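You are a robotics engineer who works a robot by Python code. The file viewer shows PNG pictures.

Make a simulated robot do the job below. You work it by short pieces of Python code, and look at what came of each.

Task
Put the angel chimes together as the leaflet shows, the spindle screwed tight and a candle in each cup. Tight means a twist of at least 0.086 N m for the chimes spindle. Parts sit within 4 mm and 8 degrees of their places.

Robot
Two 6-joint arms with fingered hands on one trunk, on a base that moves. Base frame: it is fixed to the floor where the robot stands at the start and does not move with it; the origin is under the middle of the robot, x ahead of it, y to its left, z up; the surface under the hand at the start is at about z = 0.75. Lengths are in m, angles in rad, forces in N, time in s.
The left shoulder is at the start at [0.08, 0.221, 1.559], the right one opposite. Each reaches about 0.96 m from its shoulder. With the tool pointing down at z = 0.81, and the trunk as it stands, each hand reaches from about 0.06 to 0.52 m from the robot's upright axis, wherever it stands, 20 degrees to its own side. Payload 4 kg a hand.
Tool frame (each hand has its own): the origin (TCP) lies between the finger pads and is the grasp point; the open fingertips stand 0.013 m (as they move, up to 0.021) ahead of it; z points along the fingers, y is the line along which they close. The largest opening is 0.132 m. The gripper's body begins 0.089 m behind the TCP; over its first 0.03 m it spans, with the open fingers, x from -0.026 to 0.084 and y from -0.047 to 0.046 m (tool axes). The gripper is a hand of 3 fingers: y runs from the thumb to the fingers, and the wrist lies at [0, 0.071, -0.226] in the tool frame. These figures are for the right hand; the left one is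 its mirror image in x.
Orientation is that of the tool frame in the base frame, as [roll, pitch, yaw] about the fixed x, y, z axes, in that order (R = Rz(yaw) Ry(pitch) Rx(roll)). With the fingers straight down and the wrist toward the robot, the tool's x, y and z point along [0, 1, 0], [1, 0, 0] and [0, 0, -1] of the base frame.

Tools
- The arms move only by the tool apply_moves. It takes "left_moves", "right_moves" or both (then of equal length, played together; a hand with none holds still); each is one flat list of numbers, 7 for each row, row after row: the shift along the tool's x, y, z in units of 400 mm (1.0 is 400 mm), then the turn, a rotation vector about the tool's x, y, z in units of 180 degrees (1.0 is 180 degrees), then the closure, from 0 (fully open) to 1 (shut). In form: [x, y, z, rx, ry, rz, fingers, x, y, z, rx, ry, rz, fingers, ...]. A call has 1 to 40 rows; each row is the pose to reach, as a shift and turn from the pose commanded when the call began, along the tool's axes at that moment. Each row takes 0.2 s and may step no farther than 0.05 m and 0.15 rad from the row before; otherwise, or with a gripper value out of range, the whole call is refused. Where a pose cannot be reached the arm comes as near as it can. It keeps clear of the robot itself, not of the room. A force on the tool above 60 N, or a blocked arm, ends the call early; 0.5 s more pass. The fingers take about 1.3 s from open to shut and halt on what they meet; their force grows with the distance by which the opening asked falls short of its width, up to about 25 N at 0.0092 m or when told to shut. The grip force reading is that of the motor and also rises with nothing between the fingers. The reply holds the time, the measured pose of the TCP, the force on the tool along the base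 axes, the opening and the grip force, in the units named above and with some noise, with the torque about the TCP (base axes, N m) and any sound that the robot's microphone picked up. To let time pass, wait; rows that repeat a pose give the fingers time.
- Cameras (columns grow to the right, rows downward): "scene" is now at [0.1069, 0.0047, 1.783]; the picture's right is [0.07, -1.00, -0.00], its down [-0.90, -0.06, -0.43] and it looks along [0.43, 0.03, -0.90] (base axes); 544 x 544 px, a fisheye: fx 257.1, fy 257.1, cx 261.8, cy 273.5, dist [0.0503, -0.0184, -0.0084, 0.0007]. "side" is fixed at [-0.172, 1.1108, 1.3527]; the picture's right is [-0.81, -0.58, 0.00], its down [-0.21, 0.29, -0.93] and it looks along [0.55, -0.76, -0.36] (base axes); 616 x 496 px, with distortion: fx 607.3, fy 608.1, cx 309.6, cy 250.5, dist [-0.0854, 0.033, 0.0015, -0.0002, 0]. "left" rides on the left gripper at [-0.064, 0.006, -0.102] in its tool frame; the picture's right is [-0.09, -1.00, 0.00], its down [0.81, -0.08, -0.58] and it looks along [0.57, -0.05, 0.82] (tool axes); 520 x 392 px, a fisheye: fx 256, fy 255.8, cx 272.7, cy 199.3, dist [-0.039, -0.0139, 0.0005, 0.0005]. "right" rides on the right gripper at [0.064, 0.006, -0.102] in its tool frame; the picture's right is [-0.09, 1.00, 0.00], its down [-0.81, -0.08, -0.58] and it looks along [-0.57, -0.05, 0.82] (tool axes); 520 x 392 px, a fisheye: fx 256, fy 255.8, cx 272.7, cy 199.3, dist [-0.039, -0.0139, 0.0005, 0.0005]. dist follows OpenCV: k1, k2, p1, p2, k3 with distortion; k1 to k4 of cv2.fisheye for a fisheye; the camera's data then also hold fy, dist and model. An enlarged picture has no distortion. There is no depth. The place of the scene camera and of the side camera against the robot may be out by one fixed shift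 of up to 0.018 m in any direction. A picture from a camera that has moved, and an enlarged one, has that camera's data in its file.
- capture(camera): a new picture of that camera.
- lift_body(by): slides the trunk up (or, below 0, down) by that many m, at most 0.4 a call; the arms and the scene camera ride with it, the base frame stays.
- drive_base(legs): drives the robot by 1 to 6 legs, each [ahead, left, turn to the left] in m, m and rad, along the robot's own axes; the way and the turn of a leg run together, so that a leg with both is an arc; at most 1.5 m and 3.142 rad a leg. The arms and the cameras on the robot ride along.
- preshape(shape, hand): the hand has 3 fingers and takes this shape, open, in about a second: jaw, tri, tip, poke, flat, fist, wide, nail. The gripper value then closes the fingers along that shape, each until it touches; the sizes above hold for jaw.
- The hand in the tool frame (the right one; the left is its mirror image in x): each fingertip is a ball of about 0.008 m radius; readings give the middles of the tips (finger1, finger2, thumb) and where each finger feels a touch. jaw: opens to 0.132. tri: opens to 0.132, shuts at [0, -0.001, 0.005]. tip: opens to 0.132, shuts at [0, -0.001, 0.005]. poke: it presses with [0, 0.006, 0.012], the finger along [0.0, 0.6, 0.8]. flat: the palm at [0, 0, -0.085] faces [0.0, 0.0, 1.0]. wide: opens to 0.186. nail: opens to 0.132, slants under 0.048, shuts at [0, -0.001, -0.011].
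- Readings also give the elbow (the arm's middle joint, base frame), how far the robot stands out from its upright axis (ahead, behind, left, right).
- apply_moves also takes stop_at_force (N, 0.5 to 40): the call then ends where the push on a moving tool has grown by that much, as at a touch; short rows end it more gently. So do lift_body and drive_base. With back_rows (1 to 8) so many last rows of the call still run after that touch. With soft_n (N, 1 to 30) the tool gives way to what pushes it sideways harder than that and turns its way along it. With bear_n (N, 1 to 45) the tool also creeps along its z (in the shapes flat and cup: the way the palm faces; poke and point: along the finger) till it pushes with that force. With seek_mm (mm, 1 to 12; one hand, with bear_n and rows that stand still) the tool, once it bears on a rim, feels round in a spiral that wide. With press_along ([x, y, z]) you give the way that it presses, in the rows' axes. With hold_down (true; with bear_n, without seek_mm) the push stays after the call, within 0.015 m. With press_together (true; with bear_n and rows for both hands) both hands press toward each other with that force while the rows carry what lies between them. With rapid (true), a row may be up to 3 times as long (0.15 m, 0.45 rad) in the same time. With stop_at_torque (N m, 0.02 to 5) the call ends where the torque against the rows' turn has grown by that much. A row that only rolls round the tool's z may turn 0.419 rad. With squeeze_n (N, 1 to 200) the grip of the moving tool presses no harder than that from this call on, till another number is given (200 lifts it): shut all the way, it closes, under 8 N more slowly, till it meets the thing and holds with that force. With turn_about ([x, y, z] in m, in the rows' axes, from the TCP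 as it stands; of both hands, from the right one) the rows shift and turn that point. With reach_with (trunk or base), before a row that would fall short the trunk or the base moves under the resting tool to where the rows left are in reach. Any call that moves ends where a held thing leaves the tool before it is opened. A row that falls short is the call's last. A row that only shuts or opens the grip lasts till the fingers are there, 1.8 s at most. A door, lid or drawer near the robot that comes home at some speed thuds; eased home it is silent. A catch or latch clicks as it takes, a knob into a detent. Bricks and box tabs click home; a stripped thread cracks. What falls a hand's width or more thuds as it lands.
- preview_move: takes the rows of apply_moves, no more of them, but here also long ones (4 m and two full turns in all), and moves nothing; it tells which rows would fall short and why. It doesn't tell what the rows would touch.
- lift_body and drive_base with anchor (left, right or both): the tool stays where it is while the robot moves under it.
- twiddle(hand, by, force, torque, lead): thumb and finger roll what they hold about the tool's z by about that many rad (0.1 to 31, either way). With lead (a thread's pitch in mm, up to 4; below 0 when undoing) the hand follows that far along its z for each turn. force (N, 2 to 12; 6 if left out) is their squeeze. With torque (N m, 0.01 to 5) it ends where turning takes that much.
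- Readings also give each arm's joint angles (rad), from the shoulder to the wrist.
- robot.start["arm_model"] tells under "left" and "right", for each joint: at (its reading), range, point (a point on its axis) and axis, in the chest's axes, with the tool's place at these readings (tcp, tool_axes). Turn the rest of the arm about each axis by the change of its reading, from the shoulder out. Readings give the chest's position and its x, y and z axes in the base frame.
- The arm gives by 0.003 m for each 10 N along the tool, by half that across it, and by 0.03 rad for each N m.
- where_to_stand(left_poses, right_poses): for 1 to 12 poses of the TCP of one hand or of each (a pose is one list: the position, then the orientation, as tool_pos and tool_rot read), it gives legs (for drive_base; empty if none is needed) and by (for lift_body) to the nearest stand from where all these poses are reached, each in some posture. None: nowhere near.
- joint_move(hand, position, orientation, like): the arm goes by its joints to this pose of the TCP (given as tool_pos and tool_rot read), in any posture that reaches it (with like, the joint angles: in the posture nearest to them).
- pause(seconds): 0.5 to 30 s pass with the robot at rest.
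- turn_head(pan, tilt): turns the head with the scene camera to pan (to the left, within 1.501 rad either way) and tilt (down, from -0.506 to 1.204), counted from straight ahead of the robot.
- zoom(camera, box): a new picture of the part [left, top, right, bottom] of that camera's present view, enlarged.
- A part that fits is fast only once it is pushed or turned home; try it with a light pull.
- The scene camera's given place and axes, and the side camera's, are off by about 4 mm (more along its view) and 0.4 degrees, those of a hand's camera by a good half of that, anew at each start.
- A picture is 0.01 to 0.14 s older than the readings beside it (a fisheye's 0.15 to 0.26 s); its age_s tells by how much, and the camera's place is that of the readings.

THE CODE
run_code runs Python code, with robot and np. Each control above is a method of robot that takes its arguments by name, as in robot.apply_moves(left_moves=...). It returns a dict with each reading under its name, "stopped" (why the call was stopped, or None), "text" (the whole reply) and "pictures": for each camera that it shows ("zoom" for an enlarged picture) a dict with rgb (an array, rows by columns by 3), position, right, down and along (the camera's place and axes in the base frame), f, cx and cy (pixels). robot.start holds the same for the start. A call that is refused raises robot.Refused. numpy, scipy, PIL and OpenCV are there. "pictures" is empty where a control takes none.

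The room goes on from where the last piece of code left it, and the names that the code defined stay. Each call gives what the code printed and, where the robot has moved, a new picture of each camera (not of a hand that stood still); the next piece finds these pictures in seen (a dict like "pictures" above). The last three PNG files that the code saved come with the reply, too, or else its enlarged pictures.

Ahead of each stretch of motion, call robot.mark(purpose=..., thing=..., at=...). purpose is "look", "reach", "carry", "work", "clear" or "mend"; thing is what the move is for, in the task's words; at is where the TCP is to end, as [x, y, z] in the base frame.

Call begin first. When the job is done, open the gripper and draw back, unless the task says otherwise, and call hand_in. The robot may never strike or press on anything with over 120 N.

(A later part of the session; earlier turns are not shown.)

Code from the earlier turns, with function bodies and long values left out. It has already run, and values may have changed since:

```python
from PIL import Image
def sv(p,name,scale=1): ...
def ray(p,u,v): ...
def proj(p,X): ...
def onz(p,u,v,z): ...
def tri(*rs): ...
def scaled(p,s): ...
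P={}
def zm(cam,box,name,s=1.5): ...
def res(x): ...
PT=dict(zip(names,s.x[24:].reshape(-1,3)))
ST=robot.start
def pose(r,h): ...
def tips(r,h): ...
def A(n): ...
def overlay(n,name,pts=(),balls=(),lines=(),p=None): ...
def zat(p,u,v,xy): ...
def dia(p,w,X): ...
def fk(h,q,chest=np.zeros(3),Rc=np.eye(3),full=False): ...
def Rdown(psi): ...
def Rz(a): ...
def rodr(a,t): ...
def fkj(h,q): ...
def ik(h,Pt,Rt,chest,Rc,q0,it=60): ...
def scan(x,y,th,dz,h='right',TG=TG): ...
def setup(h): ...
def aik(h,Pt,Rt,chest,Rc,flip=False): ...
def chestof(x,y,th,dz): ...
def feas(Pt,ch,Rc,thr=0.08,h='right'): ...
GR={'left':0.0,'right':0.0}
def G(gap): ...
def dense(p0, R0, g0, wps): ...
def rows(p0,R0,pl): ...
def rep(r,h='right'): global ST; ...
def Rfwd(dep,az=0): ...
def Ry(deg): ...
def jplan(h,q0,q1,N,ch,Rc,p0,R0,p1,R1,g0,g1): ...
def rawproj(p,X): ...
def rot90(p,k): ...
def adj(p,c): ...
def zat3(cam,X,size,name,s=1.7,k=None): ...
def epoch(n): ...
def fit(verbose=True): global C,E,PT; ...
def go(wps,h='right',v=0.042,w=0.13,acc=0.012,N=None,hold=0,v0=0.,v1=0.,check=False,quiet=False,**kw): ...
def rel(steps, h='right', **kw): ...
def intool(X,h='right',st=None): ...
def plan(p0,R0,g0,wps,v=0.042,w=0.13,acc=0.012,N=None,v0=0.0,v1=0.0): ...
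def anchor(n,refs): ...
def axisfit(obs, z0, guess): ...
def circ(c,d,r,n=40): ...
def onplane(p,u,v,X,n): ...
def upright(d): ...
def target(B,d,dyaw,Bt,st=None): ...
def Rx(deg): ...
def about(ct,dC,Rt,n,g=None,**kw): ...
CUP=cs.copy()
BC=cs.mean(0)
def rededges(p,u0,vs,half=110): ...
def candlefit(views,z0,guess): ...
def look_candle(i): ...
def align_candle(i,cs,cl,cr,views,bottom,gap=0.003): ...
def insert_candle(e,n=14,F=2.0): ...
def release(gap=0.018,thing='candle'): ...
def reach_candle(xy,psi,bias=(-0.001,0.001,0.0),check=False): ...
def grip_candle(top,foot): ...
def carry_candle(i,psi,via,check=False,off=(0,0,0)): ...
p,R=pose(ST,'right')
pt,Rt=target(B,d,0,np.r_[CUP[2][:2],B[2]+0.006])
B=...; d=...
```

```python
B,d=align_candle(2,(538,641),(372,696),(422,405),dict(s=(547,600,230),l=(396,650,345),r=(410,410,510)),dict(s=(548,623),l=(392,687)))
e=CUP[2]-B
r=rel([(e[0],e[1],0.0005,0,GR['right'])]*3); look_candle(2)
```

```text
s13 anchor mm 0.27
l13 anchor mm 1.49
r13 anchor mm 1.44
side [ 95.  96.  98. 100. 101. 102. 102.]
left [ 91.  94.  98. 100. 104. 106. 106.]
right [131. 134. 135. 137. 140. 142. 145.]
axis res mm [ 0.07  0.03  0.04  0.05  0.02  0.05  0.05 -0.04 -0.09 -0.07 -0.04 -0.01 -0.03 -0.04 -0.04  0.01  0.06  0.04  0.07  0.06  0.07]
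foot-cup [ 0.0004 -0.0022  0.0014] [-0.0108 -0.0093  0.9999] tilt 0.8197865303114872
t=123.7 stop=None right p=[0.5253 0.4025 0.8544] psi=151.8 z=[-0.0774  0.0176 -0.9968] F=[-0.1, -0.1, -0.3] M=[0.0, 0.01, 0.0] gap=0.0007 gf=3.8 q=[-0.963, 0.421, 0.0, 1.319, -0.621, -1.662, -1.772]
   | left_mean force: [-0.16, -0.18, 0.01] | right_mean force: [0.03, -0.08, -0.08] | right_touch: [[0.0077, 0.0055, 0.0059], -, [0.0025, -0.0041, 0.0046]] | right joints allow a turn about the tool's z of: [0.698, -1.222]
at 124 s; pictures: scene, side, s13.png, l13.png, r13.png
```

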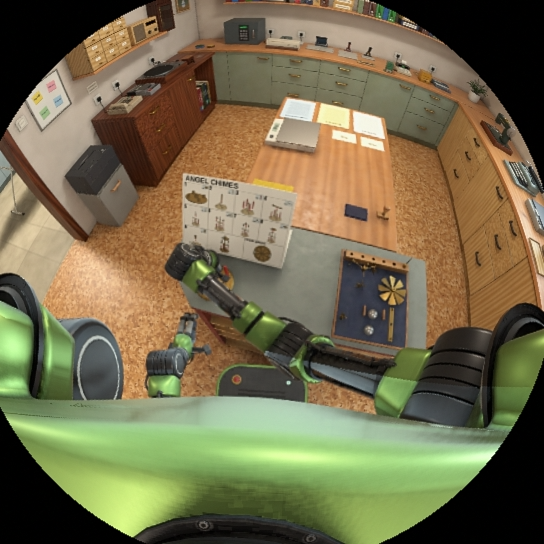

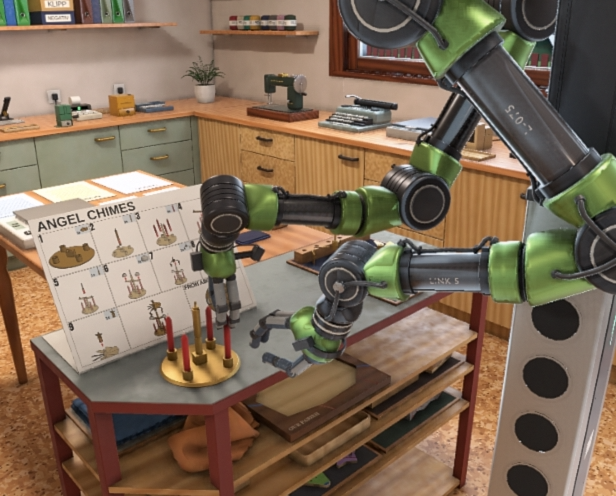

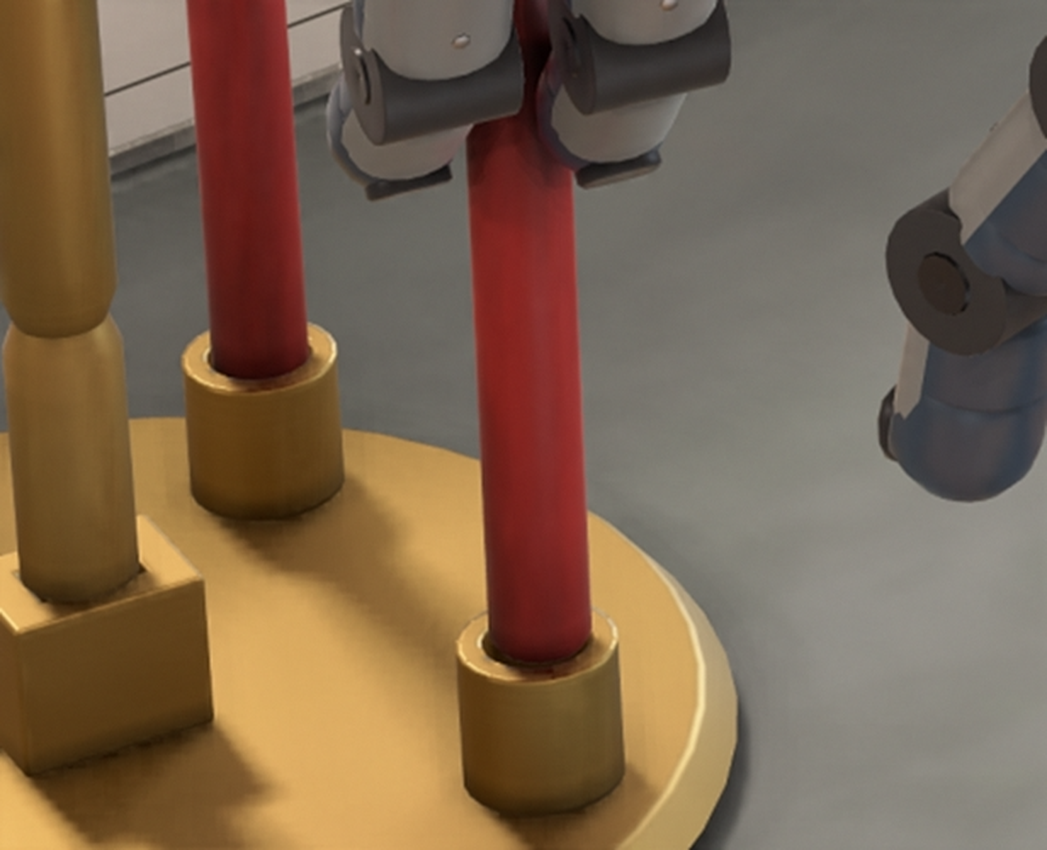

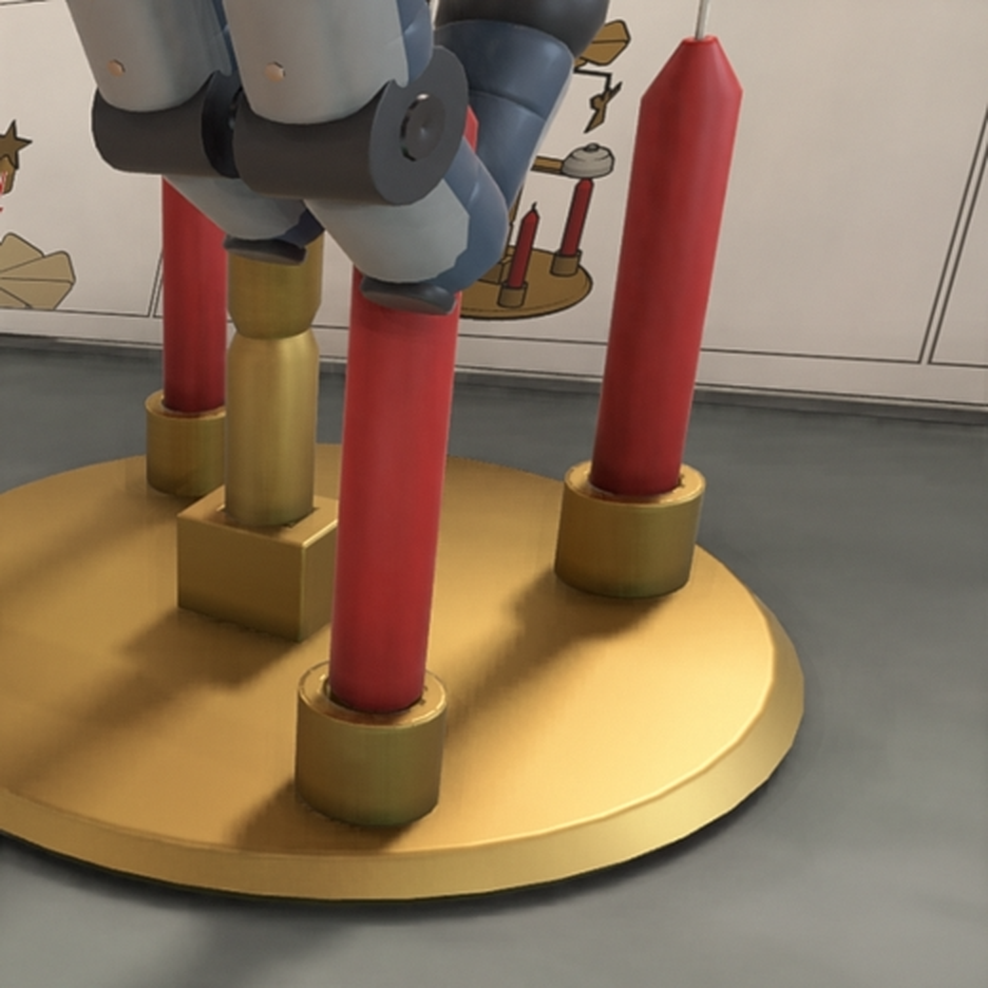

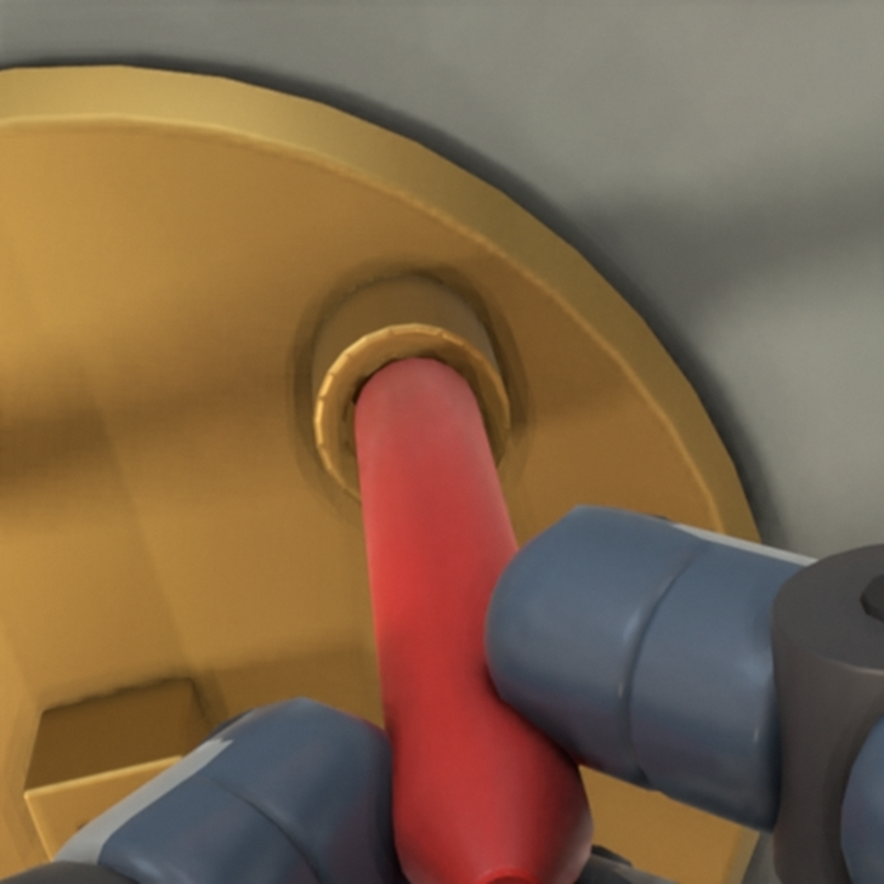

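```python
dn=insert_candle((0,0.0003),n=13)
if ST['right_tool_pos'][2]<0.8395 and release():
    BAR=PT['barhole'].copy(); p,R=pose(ST,'right'); g=GR['right']
    robot.mark(purpose='reach',thing='bell bar',at=[float(BAR[0]),float(BAR[1]),0.765])
    W=[(np.r_[p[:2],0.865],R,g,0),(np.r_[p[:2],0.915],Rdown(152),g,0.03),(np.array([0.50,0.10,0.89]),Rdown(120),G(0.06),0.15),(np.r_[BAR[:2],0.875],Rdown(83),G(0.11),0.05),(np.r_[BAR[:2],0.825],Rdown(80.7),0)]
    r=go(W,v0=(0.02,0.014))
    r=robot.preshape(shape='nail',hand='right'); GR['right']=0; rep(r); print(r['right_fingertips'])
    zat3('right',BAR,0.16,'r14',1.9); zat3('side',np.r_[BC[:2],0.82],0.17,'s14',1.5)
```

```text
t=126.6 stop=stopped in row 12 (right hand): the force on the tool changed by as much as was asked; the commanded pose now lies on the row's line, as far along as the tool got right p=[0.5246 0.4033 0.8373] psi=151.8 z=[-0.0774  0.0176 -0.9968] F=[0.4, -0.4, 0.3] M=[-0.03, -0.02, 0.02] gap=0.0008 gf=3.9 q=[-0.965, 0.421, 0.0, 1.269, -0.62, -1.62, -1.738]
   | right_touch: [[0.0082, 0.0058, 0.0058], -, [0.0018, -0.004, 0.0047]] | right joints allow a turn about the tool's z of: [0.698, -1.222] | stopped in row 12 (right hand): the force on the tool changed by as much as was asked; the commanded pose now lies on the row's line, as far along as the tool got
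[[0.0121, 0.0097, 0.0063], [-0.0123, 0.0049, 0.0036], [0.0012, -0.0115, 0.0043]] down 0.017100000000000004
t=127.9 stop=None right p=[0.5252 0.4044 0.8353] psi=151.8 z=[-0.0774  0.0176 -0.9968] F=[0.4, -0.1, 0.3] M=[-0.02, 0.01, 0.0] gap=0.0172 gf=0.0 q=[-0.965, 0.422, 0.0, 1.262, -0.62, -1.616, -1.737]
   | left_mean force: [-0.03, -0.18, -0.11] | right_mean force: [-0.03, 0.06, 0.39] | right joints allow a turn about the tool's z of: [0.698, -1.222]
t=133.8 stop=None right p=[ 0.444  -0.2517  0.8264] psi=81.0 z=[ 0.0001  0.0006 -1.    ] F=[-0.1, -0.4, -0.4] M=[0.0, 0.0, 0.04] gap=0.132 gf=0.1 q=[0.569, -0.141, 0.0, 1.93, -0.635, -1.489, -2.023]
   | right joints allow a turn about the tool's z of: [0.698, -0.873]
t=134.7 stop=None right p=[ 0.444  -0.2513  0.8259] psi=81.0 z=[ 0.0001  0.0006 -1.    ] F=[0.3, 0.8, 0.4] M=[0.02, -0.02, 0.01] gap=0.132 gf=0.2 q=[0.569, -0.141, 0.0, 1.93, -0.635, -1.489, -2.021]
[[0.0113, 0.0737, 0.005], [-0.0117, 0.0744, 0.0048], [-0.0001, -0.0756, 0.0037]]
at 135 s; pictures: scene, right, side, r14.png, s14.png
```

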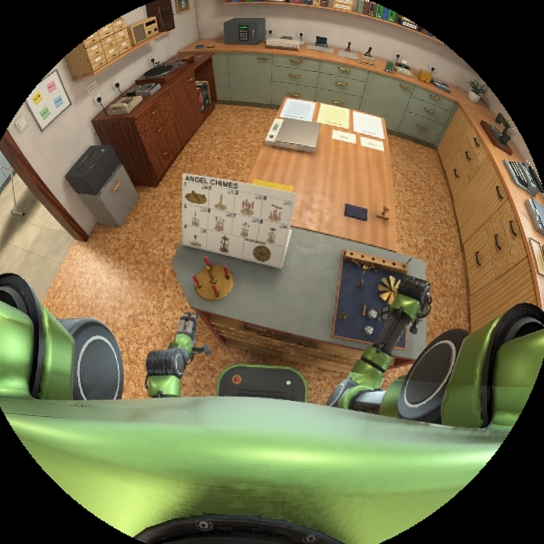

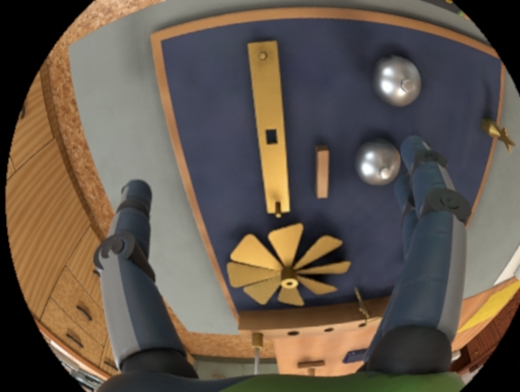

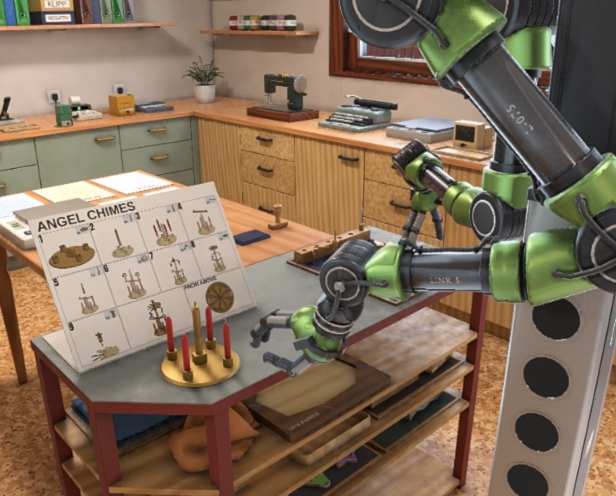

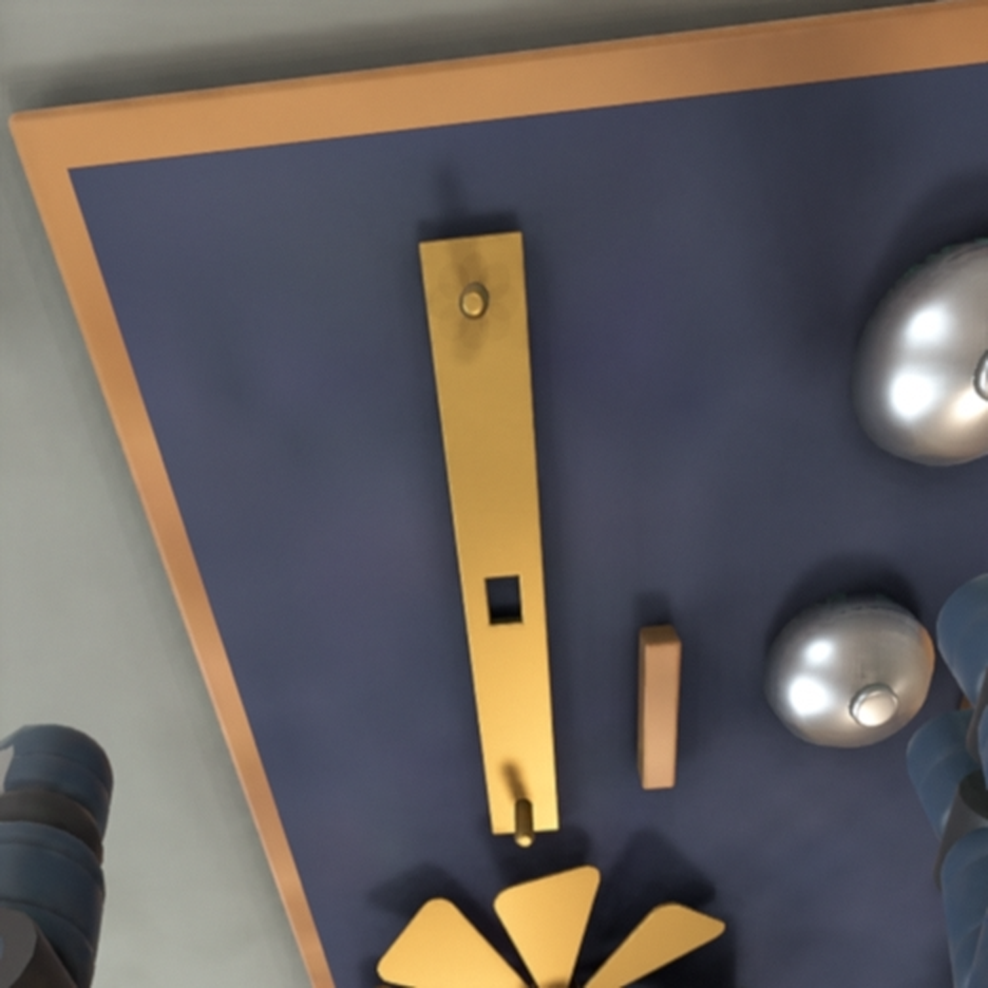

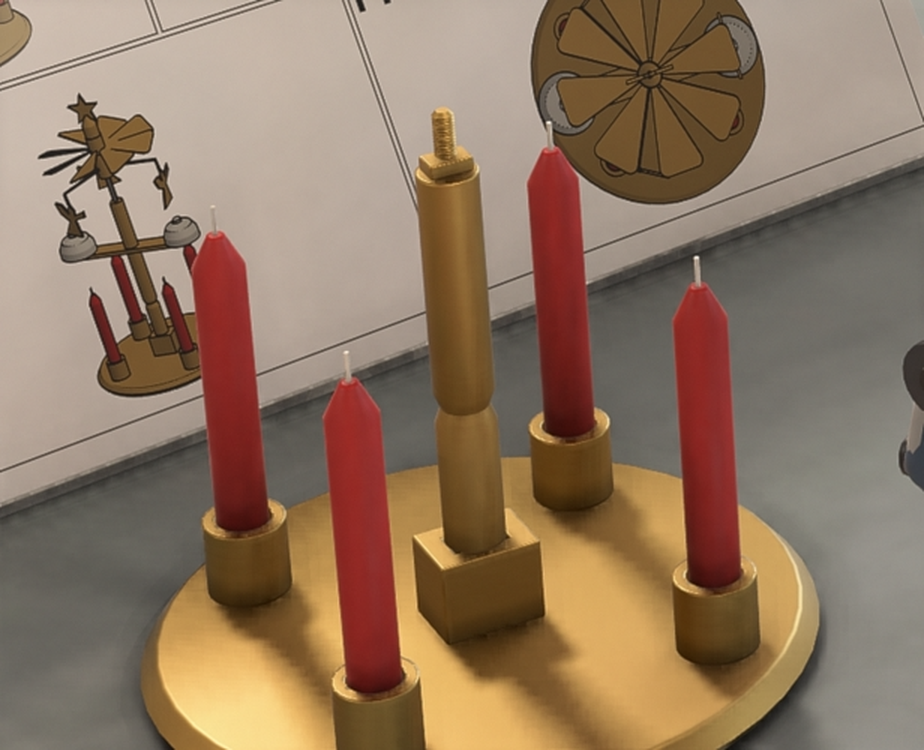

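```python
s=A('s14'); print([np.round(zat(s,u,v,CUP[i]),4) for i,(u,v) in enumerate([(213,206),(549,122),(696,257),(346,352)])])
rr=A('r14'); c=np.array([onz(rr,u,v,0.7639) for u,v in[(420,242),(522,232),(559,830),(492,834)]]); e=np.roll(c,-1,0)-c
print(c.mean(0),np.linalg.norm(e,axis=1),np.degrees(np.arctan2(e[:,1],e[:,0])))
h=np.array([onz(rr,u,v,0.7639) for u,v in[(485,577),(520,575),(523,622),(489,624)]]); print(h.mean(0))
print(tri(ray(rr,504,599.5),ray(A('r2_tray'),638,45),ray(A('s_b'),588,351)))
Rg=Rdown(80.7); print('block',[np.round(Rg.T@(onz(rr,u,v,0.769)-h.mean(0)),4) for u,v in[(645,642),(681,641),(675,787),(643,788)]])
print('bellA',onz(rr,874,705,0.7817))
```

```text
[array([0.8557, 0.0003]), array([0.8553, 0.0002]), array([0.8558, 0.    ]), array([0.8557, 0.0003])]
[ 0.4455 -0.2511  0.7639] [0.0178 0.1321 0.0183 0.132 ] [  80.1359   -9.379  -100.2384  170.4012]
[ 0.4454 -0.2511  0.7639]
(array([ 0.4442, -0.2523,  0.7642]), [np.float64(1.5), np.float64(1.4), np.float64(0.4)])
block [array([-0.0106,  0.0307, -0.0051]), array([-0.0111,  0.0387, -0.0051]), array([-0.0511,  0.0388, -0.0051]), array([-0.0507,  0.0307, -0.0051])]
bellA [ 0.4818 -0.1775  0.7817]
at 135 s; pictures: none, as the robot has not moved
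```

```python
BAR=np.array([0.4452,-0.2513,0.7639]); Rg=Rdown(80.6)
pg=BAR+Rg@[0.008,-0.0005,0]
r=go([(np.r_[pg[:2],0.80],Rg,G(0.028),0.005),(np.r_[pg[:2],0.783],Rg,G(0.028))],v=0.02,hold=3); print(r['right_fingertips'])
zat3('right',BAR+[0,0,0.008],0.09,'r15',1.9); overlay('r15','r15',balls=[(t,0.008) for t in tips(ST,'right')],pts=[BAR]); zat3('scene',BAR,0.15,'h15',1.5); zat3('side',BAR,0.15,'s15',1.5)
```

```text
t=137.3 stop=None right p=[ 0.4384 -0.2512  0.7826] psi=80.5 z=[-0.0022 -0.0012 -1.    ] F=[-0.1, 0.5, 0.1] M=[0.01, 0.0, 0.01] gap=0.0273 gf=0.1 q=[0.578, -0.155, 0.0, 1.82, -0.644, -1.389, -1.948]
   | left_mean force: [-0.31, -0.32, -0.09] | right_mean force: [-0.15, 0.14, -0.17] | right joints allow a turn about the tool's z of: [0.873, -0.873]
[[0.0123, 0.0211, -0.0103], [-0.012, 0.0216, -0.0114], [-0.0002, -0.0229, -0.0119]]
at 137 s; pictures: scene, right, side, r15.png, h15.png, s15.png
```

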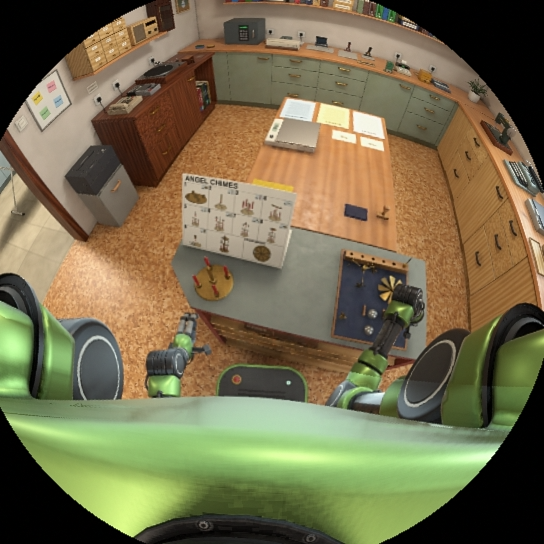

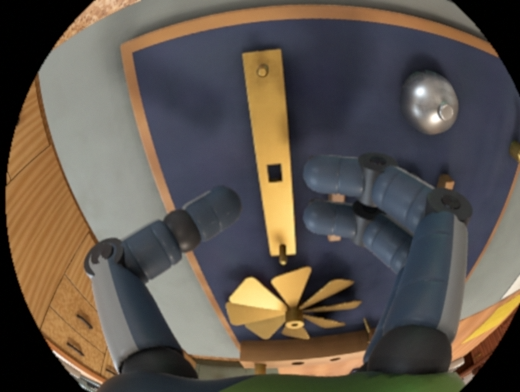

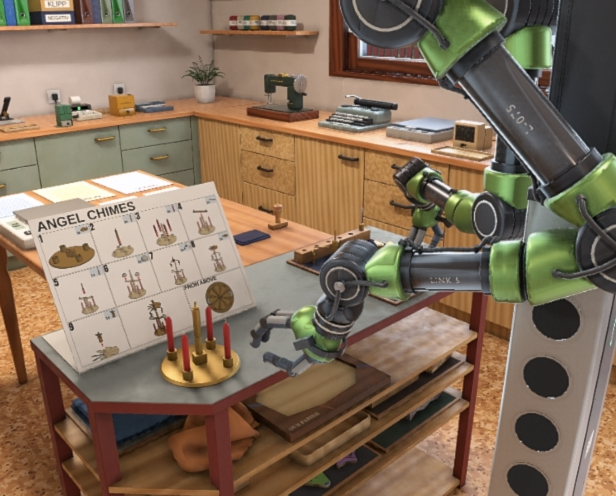

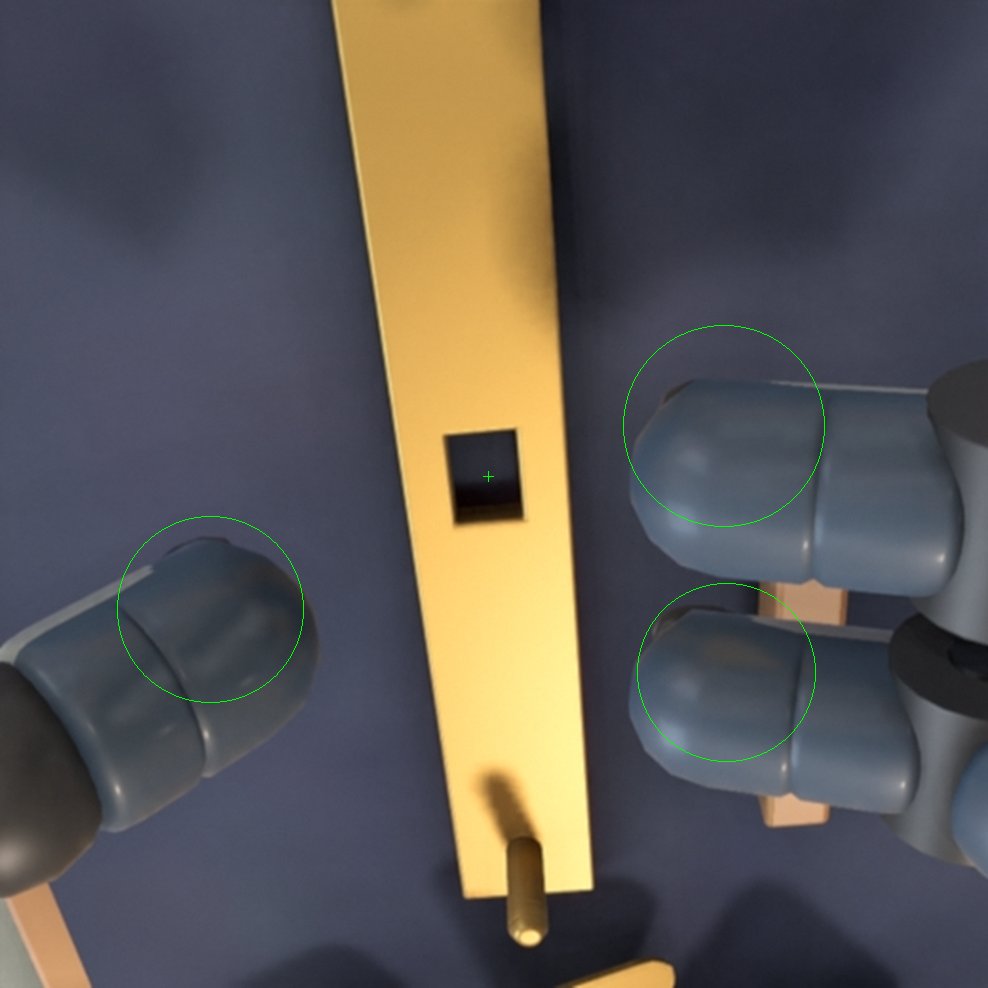

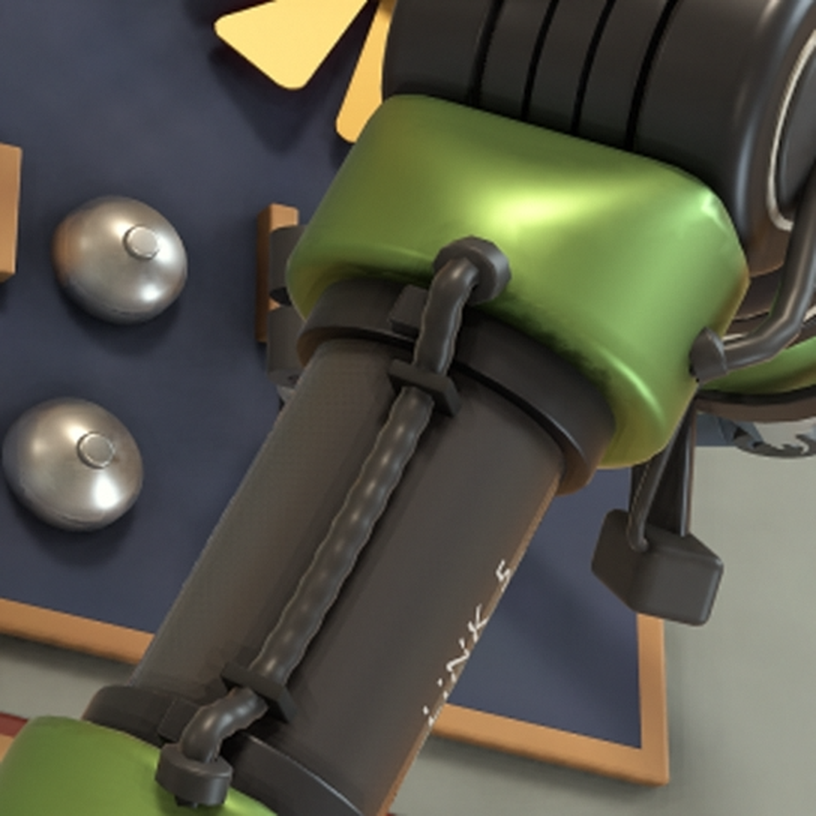

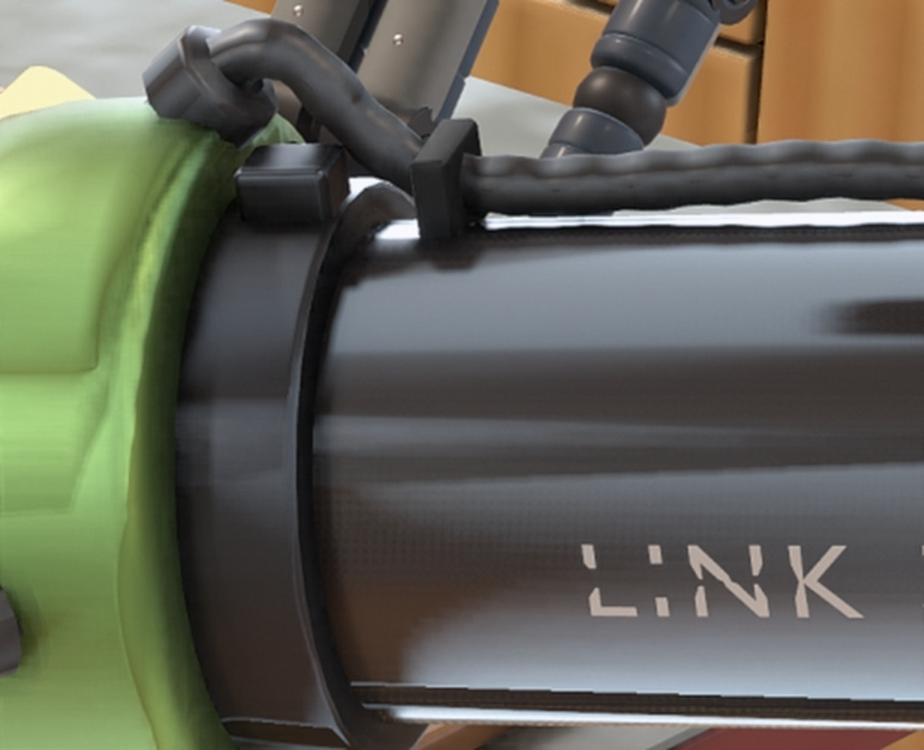

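```python
rr=A('r15'); H=onz(rr,485,477,0.7639); d=intool(H); print(H,d)
p,R=pose(ST,'right'); sh=R@np.array([d[0]+0.0135,d[1],0]); print(sh)
z0=p[2]; g=GR['right']
r=rel([(sh[0]*0.6,sh[1]*0.6,-0.003,0,g),(sh[0],sh[1],-0.007,0,g)]+[(sh[0],sh[1],-0.007-0.003*i,0,g) for i in range(1,8)],stop_at_force=2.0); print(r['right_fingertips'])
zat3('right',BAR+[0,0,0.003],0.08,'r15',1.9); print(intool(H))
```

```text
[ 0.4452 -0.2517  0.7639] [-0.0068  0.0006  0.0187]
[-0.0065  0.0017  0.    ]
t=140.2 stop=stopped in row 9 (right hand): the force on the tool changed by as much as was asked; the commanded pose now lies on the row's line, as far along as the tool got right p=[ 0.4328 -0.2513  0.7572] psi=80.5 z=[-0.0042 -0.0009 -1.    ] F=[0.5, -1.0, -0.9] M=[-0.02, 0.0, -0.01] gap=0.028 gf=0.1 q=[0.586, -0.169, 0.0, 1.756, -0.653, -1.325, -1.908]
   | right joints allow a turn about the tool's z of: [1.047, -0.873] | stopped in row 9 (right hand): the force on the tool changed by as much as was asked; the commanded pose now lies on the row's line, as far along as the tool got
[[0.0125, 0.0221, -0.0104], [-0.012, 0.0216, -0.0114], [-0.0002, -0.0229, -0.0119]]
[-0.0123  0.0016 -0.0068]
at 140 s; pictures: scene, right, side, r15.png
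```

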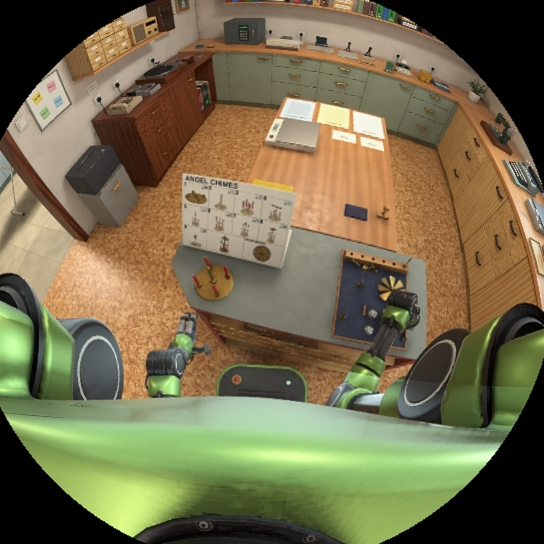

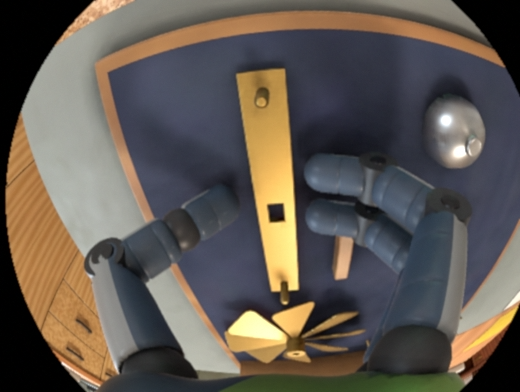

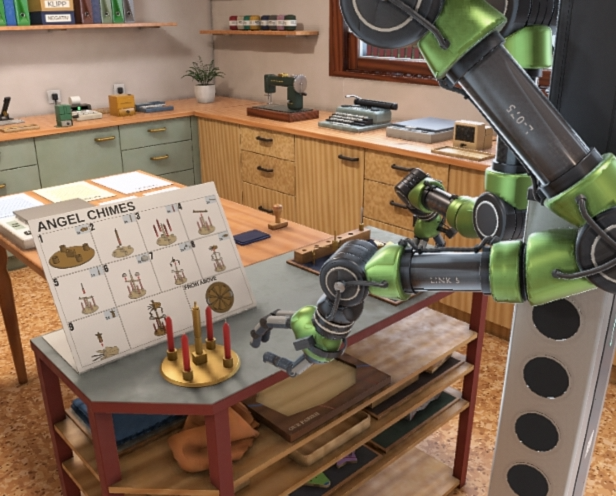

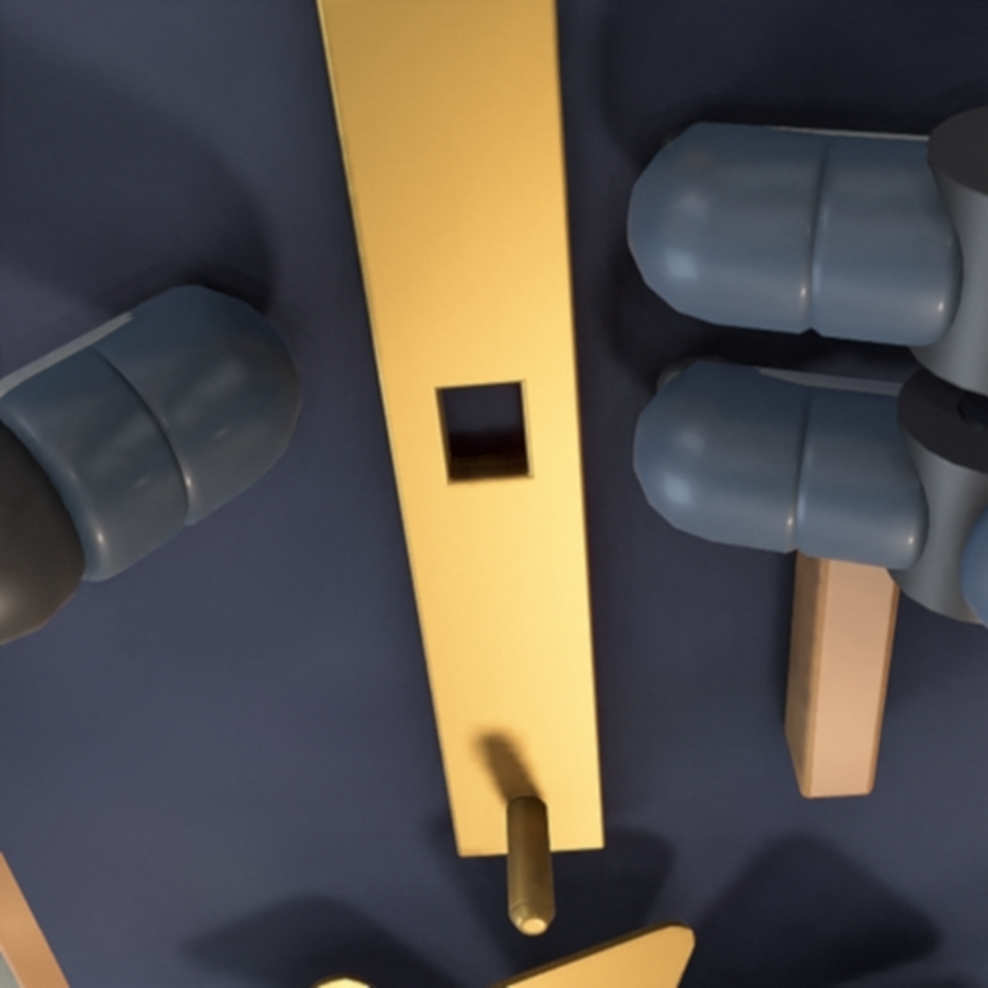

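```python
g=GR['right']
r=rel([(0,0,0,0,g)]*3,bear_n=3); print(r['right_fingertips'])
r=rel([(0,0,0,0,1.0)]*2,bear_n=3,squeeze_n=5); print(r['right_fingertips'])
zat3('right',BAR+[0,0,0.003],0.08,'r15',1.5)
```

```text
t=141.0 stop=None right p=[ 0.4328 -0.2504  0.7564] psi=80.5 z=[-0.0024 -0.0022 -1.    ] F=[-0.7, 0.2, 3.6] M=[-0.1, 0.0, -0.05] gap=0.0281 gf=0.1 q=[0.585, -0.168, 0.0, 1.752, -0.656, -1.321, -1.902]
   | left_mean force: [-0.39, -0.09, -0.12] | right_mean force: [-0.31, -0.34, 2.02] | right_touch: [-, -, [-0.0013, -0.0228, -0.0003]] | right joints allow a turn about the tool's z of: [1.047, -0.873]
[[0.0125, 0.0221, -0.0104], [-0.012, 0.0216, -0.0114], [-0.0002, -0.0229, -0.0119]]
t=142.4 stop=None right p=[ 0.4323 -0.2491  0.7558] psi=80.5 z=[-0.0022 -0.0012 -1.    ] F=[-0.1, 0.9, 3.7] M=[-0.04, -0.04, 0.04] gap=0.0122 gf=5.0 q=[0.583, -0.169, 0.0, 1.752, -0.654, -1.323, -1.902]
   | left_mean force: [-0.51, -0.3, -0.01] | right_mean force: [0.47, -0.04, 2.94] | right_touch: [[0.0119, 0.0081, -0.0047], [-0.0114, 0.0072, -0.0063], [0.0001, -0.0099, -0.0063]] | right joints allow a turn about the tool's z of: [1.047, -0.873]
[[0.0117, 0.0132, -0.0116], [-0.0125, 0.0133, -0.0102], [0.0, -0.0129, -0.0133]]
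at 142 s; pictures: scene, right, side, r15.png
```

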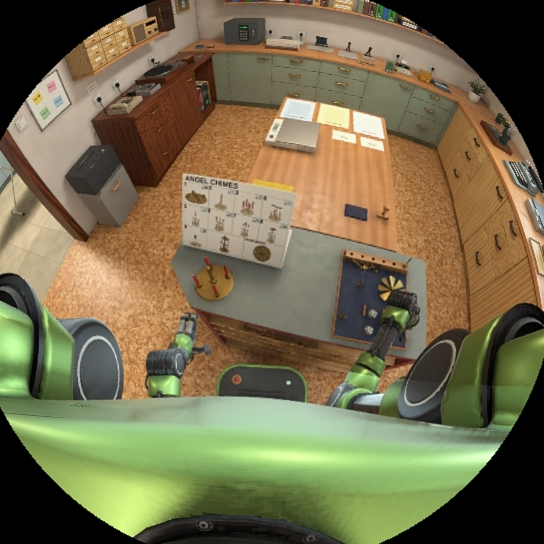

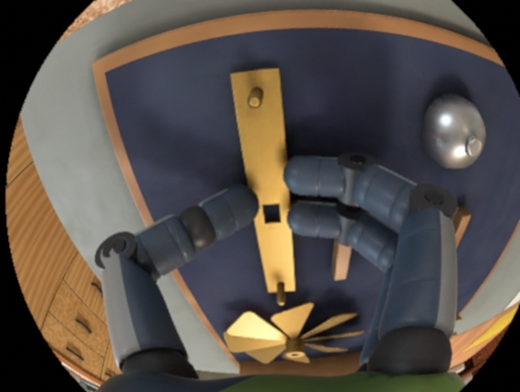

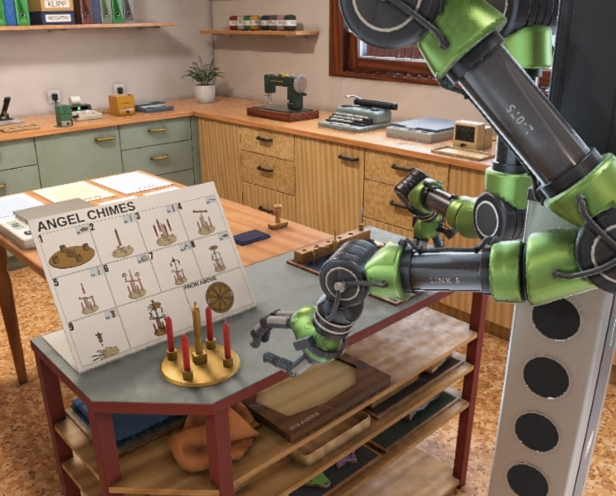

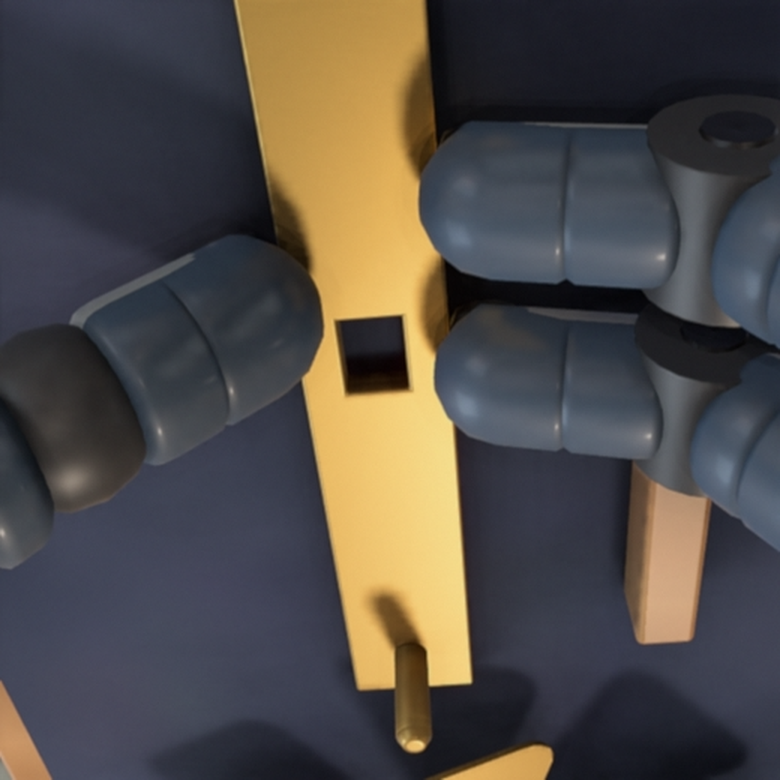

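```python
robot.mark(purpose='carry',thing='bell bar',at=[0.578,0.41,0.865])
r=rel([(0,0,z,0,1.0) for z in(0.004,0.010,0.018,0.026,0.034,0.034)]); print(r['right_fingertips'])
zat3('right',BAR+[0,0,0.03],0.15,'r16',1.9)
```

```text
t=144.2 stop=stopped in row 6 (right hand): the held thing left the tool; the commanded pose is now the measured one right p=[ 0.4331 -0.2503  0.789 ] psi=80.5 z=[-0.0042 -0.0009 -1.    ] F=[0.4, 0.2, 0.3] M=[-0.02, 0.0, 0.0] gap=0.0 gf=4.2 q=[0.586, -0.173, 0.0, 1.854, -0.641, -1.4, -1.965]
   | right joints allow a turn about the tool's z of: [0.873, -0.873] | stopped in row 6 (right hand): the held thing left the tool; the commanded pose is now the measured one
[[0.0125, 0.0073, -0.0112], [-0.0126, 0.0072, -0.0114], [0.0002, -0.0077, -0.0117]]
at 144 s; pictures: scene, right, side, r16.png
```

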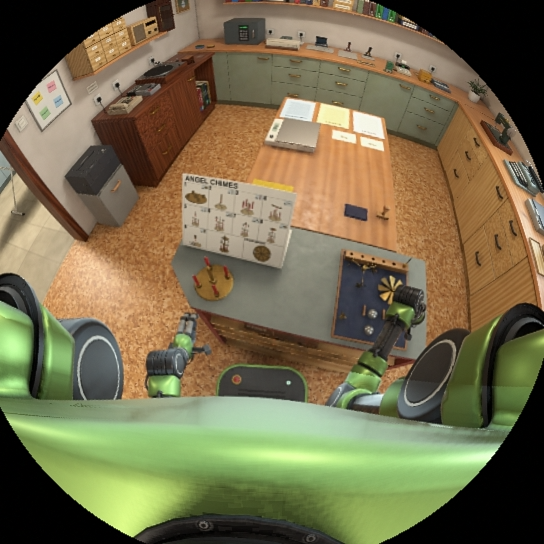

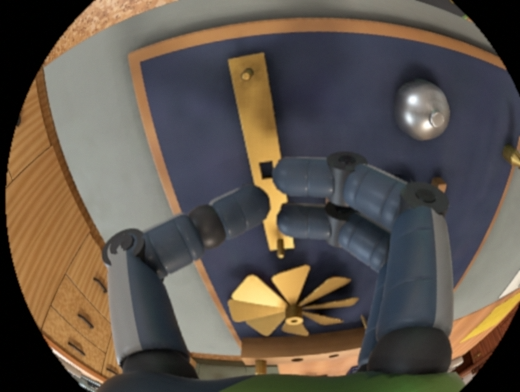

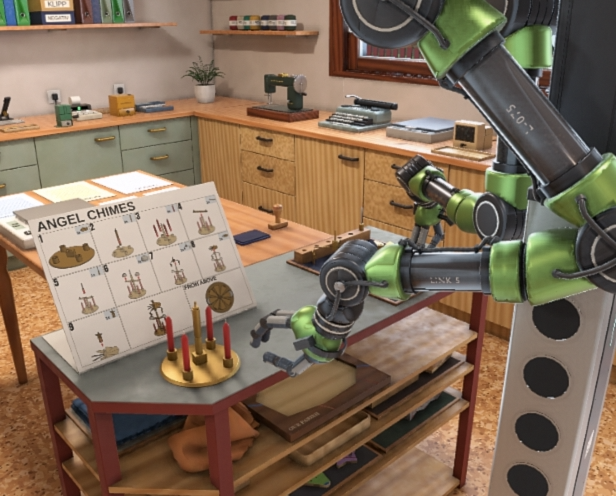

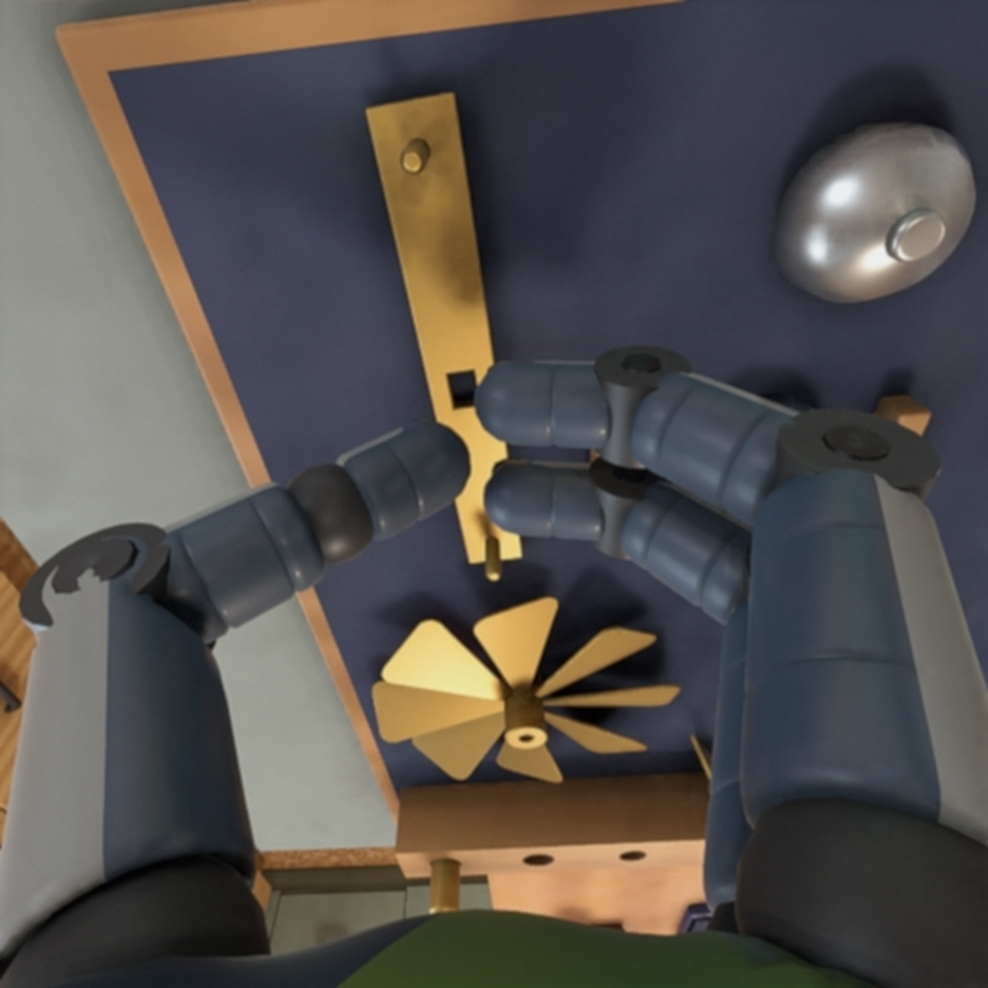

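```python
def crop(n,box,k,name):
    im=Image.fromarray(P[n]['rgb']).crop(box); im=im.resize((im.width*k,im.height*k),Image.BICUBIC); im.save(name+'.png')
crop('s_b',(680,330,820,450),7,'c1')
crop('s3_l',(200,130,700,650),2,'c2')
zat3('right',(0.445,-0.254,0.764),0.10,'r16',1.9)
```

```text
at 144 s; pictures: c1.png, c2.png, r16.png
```

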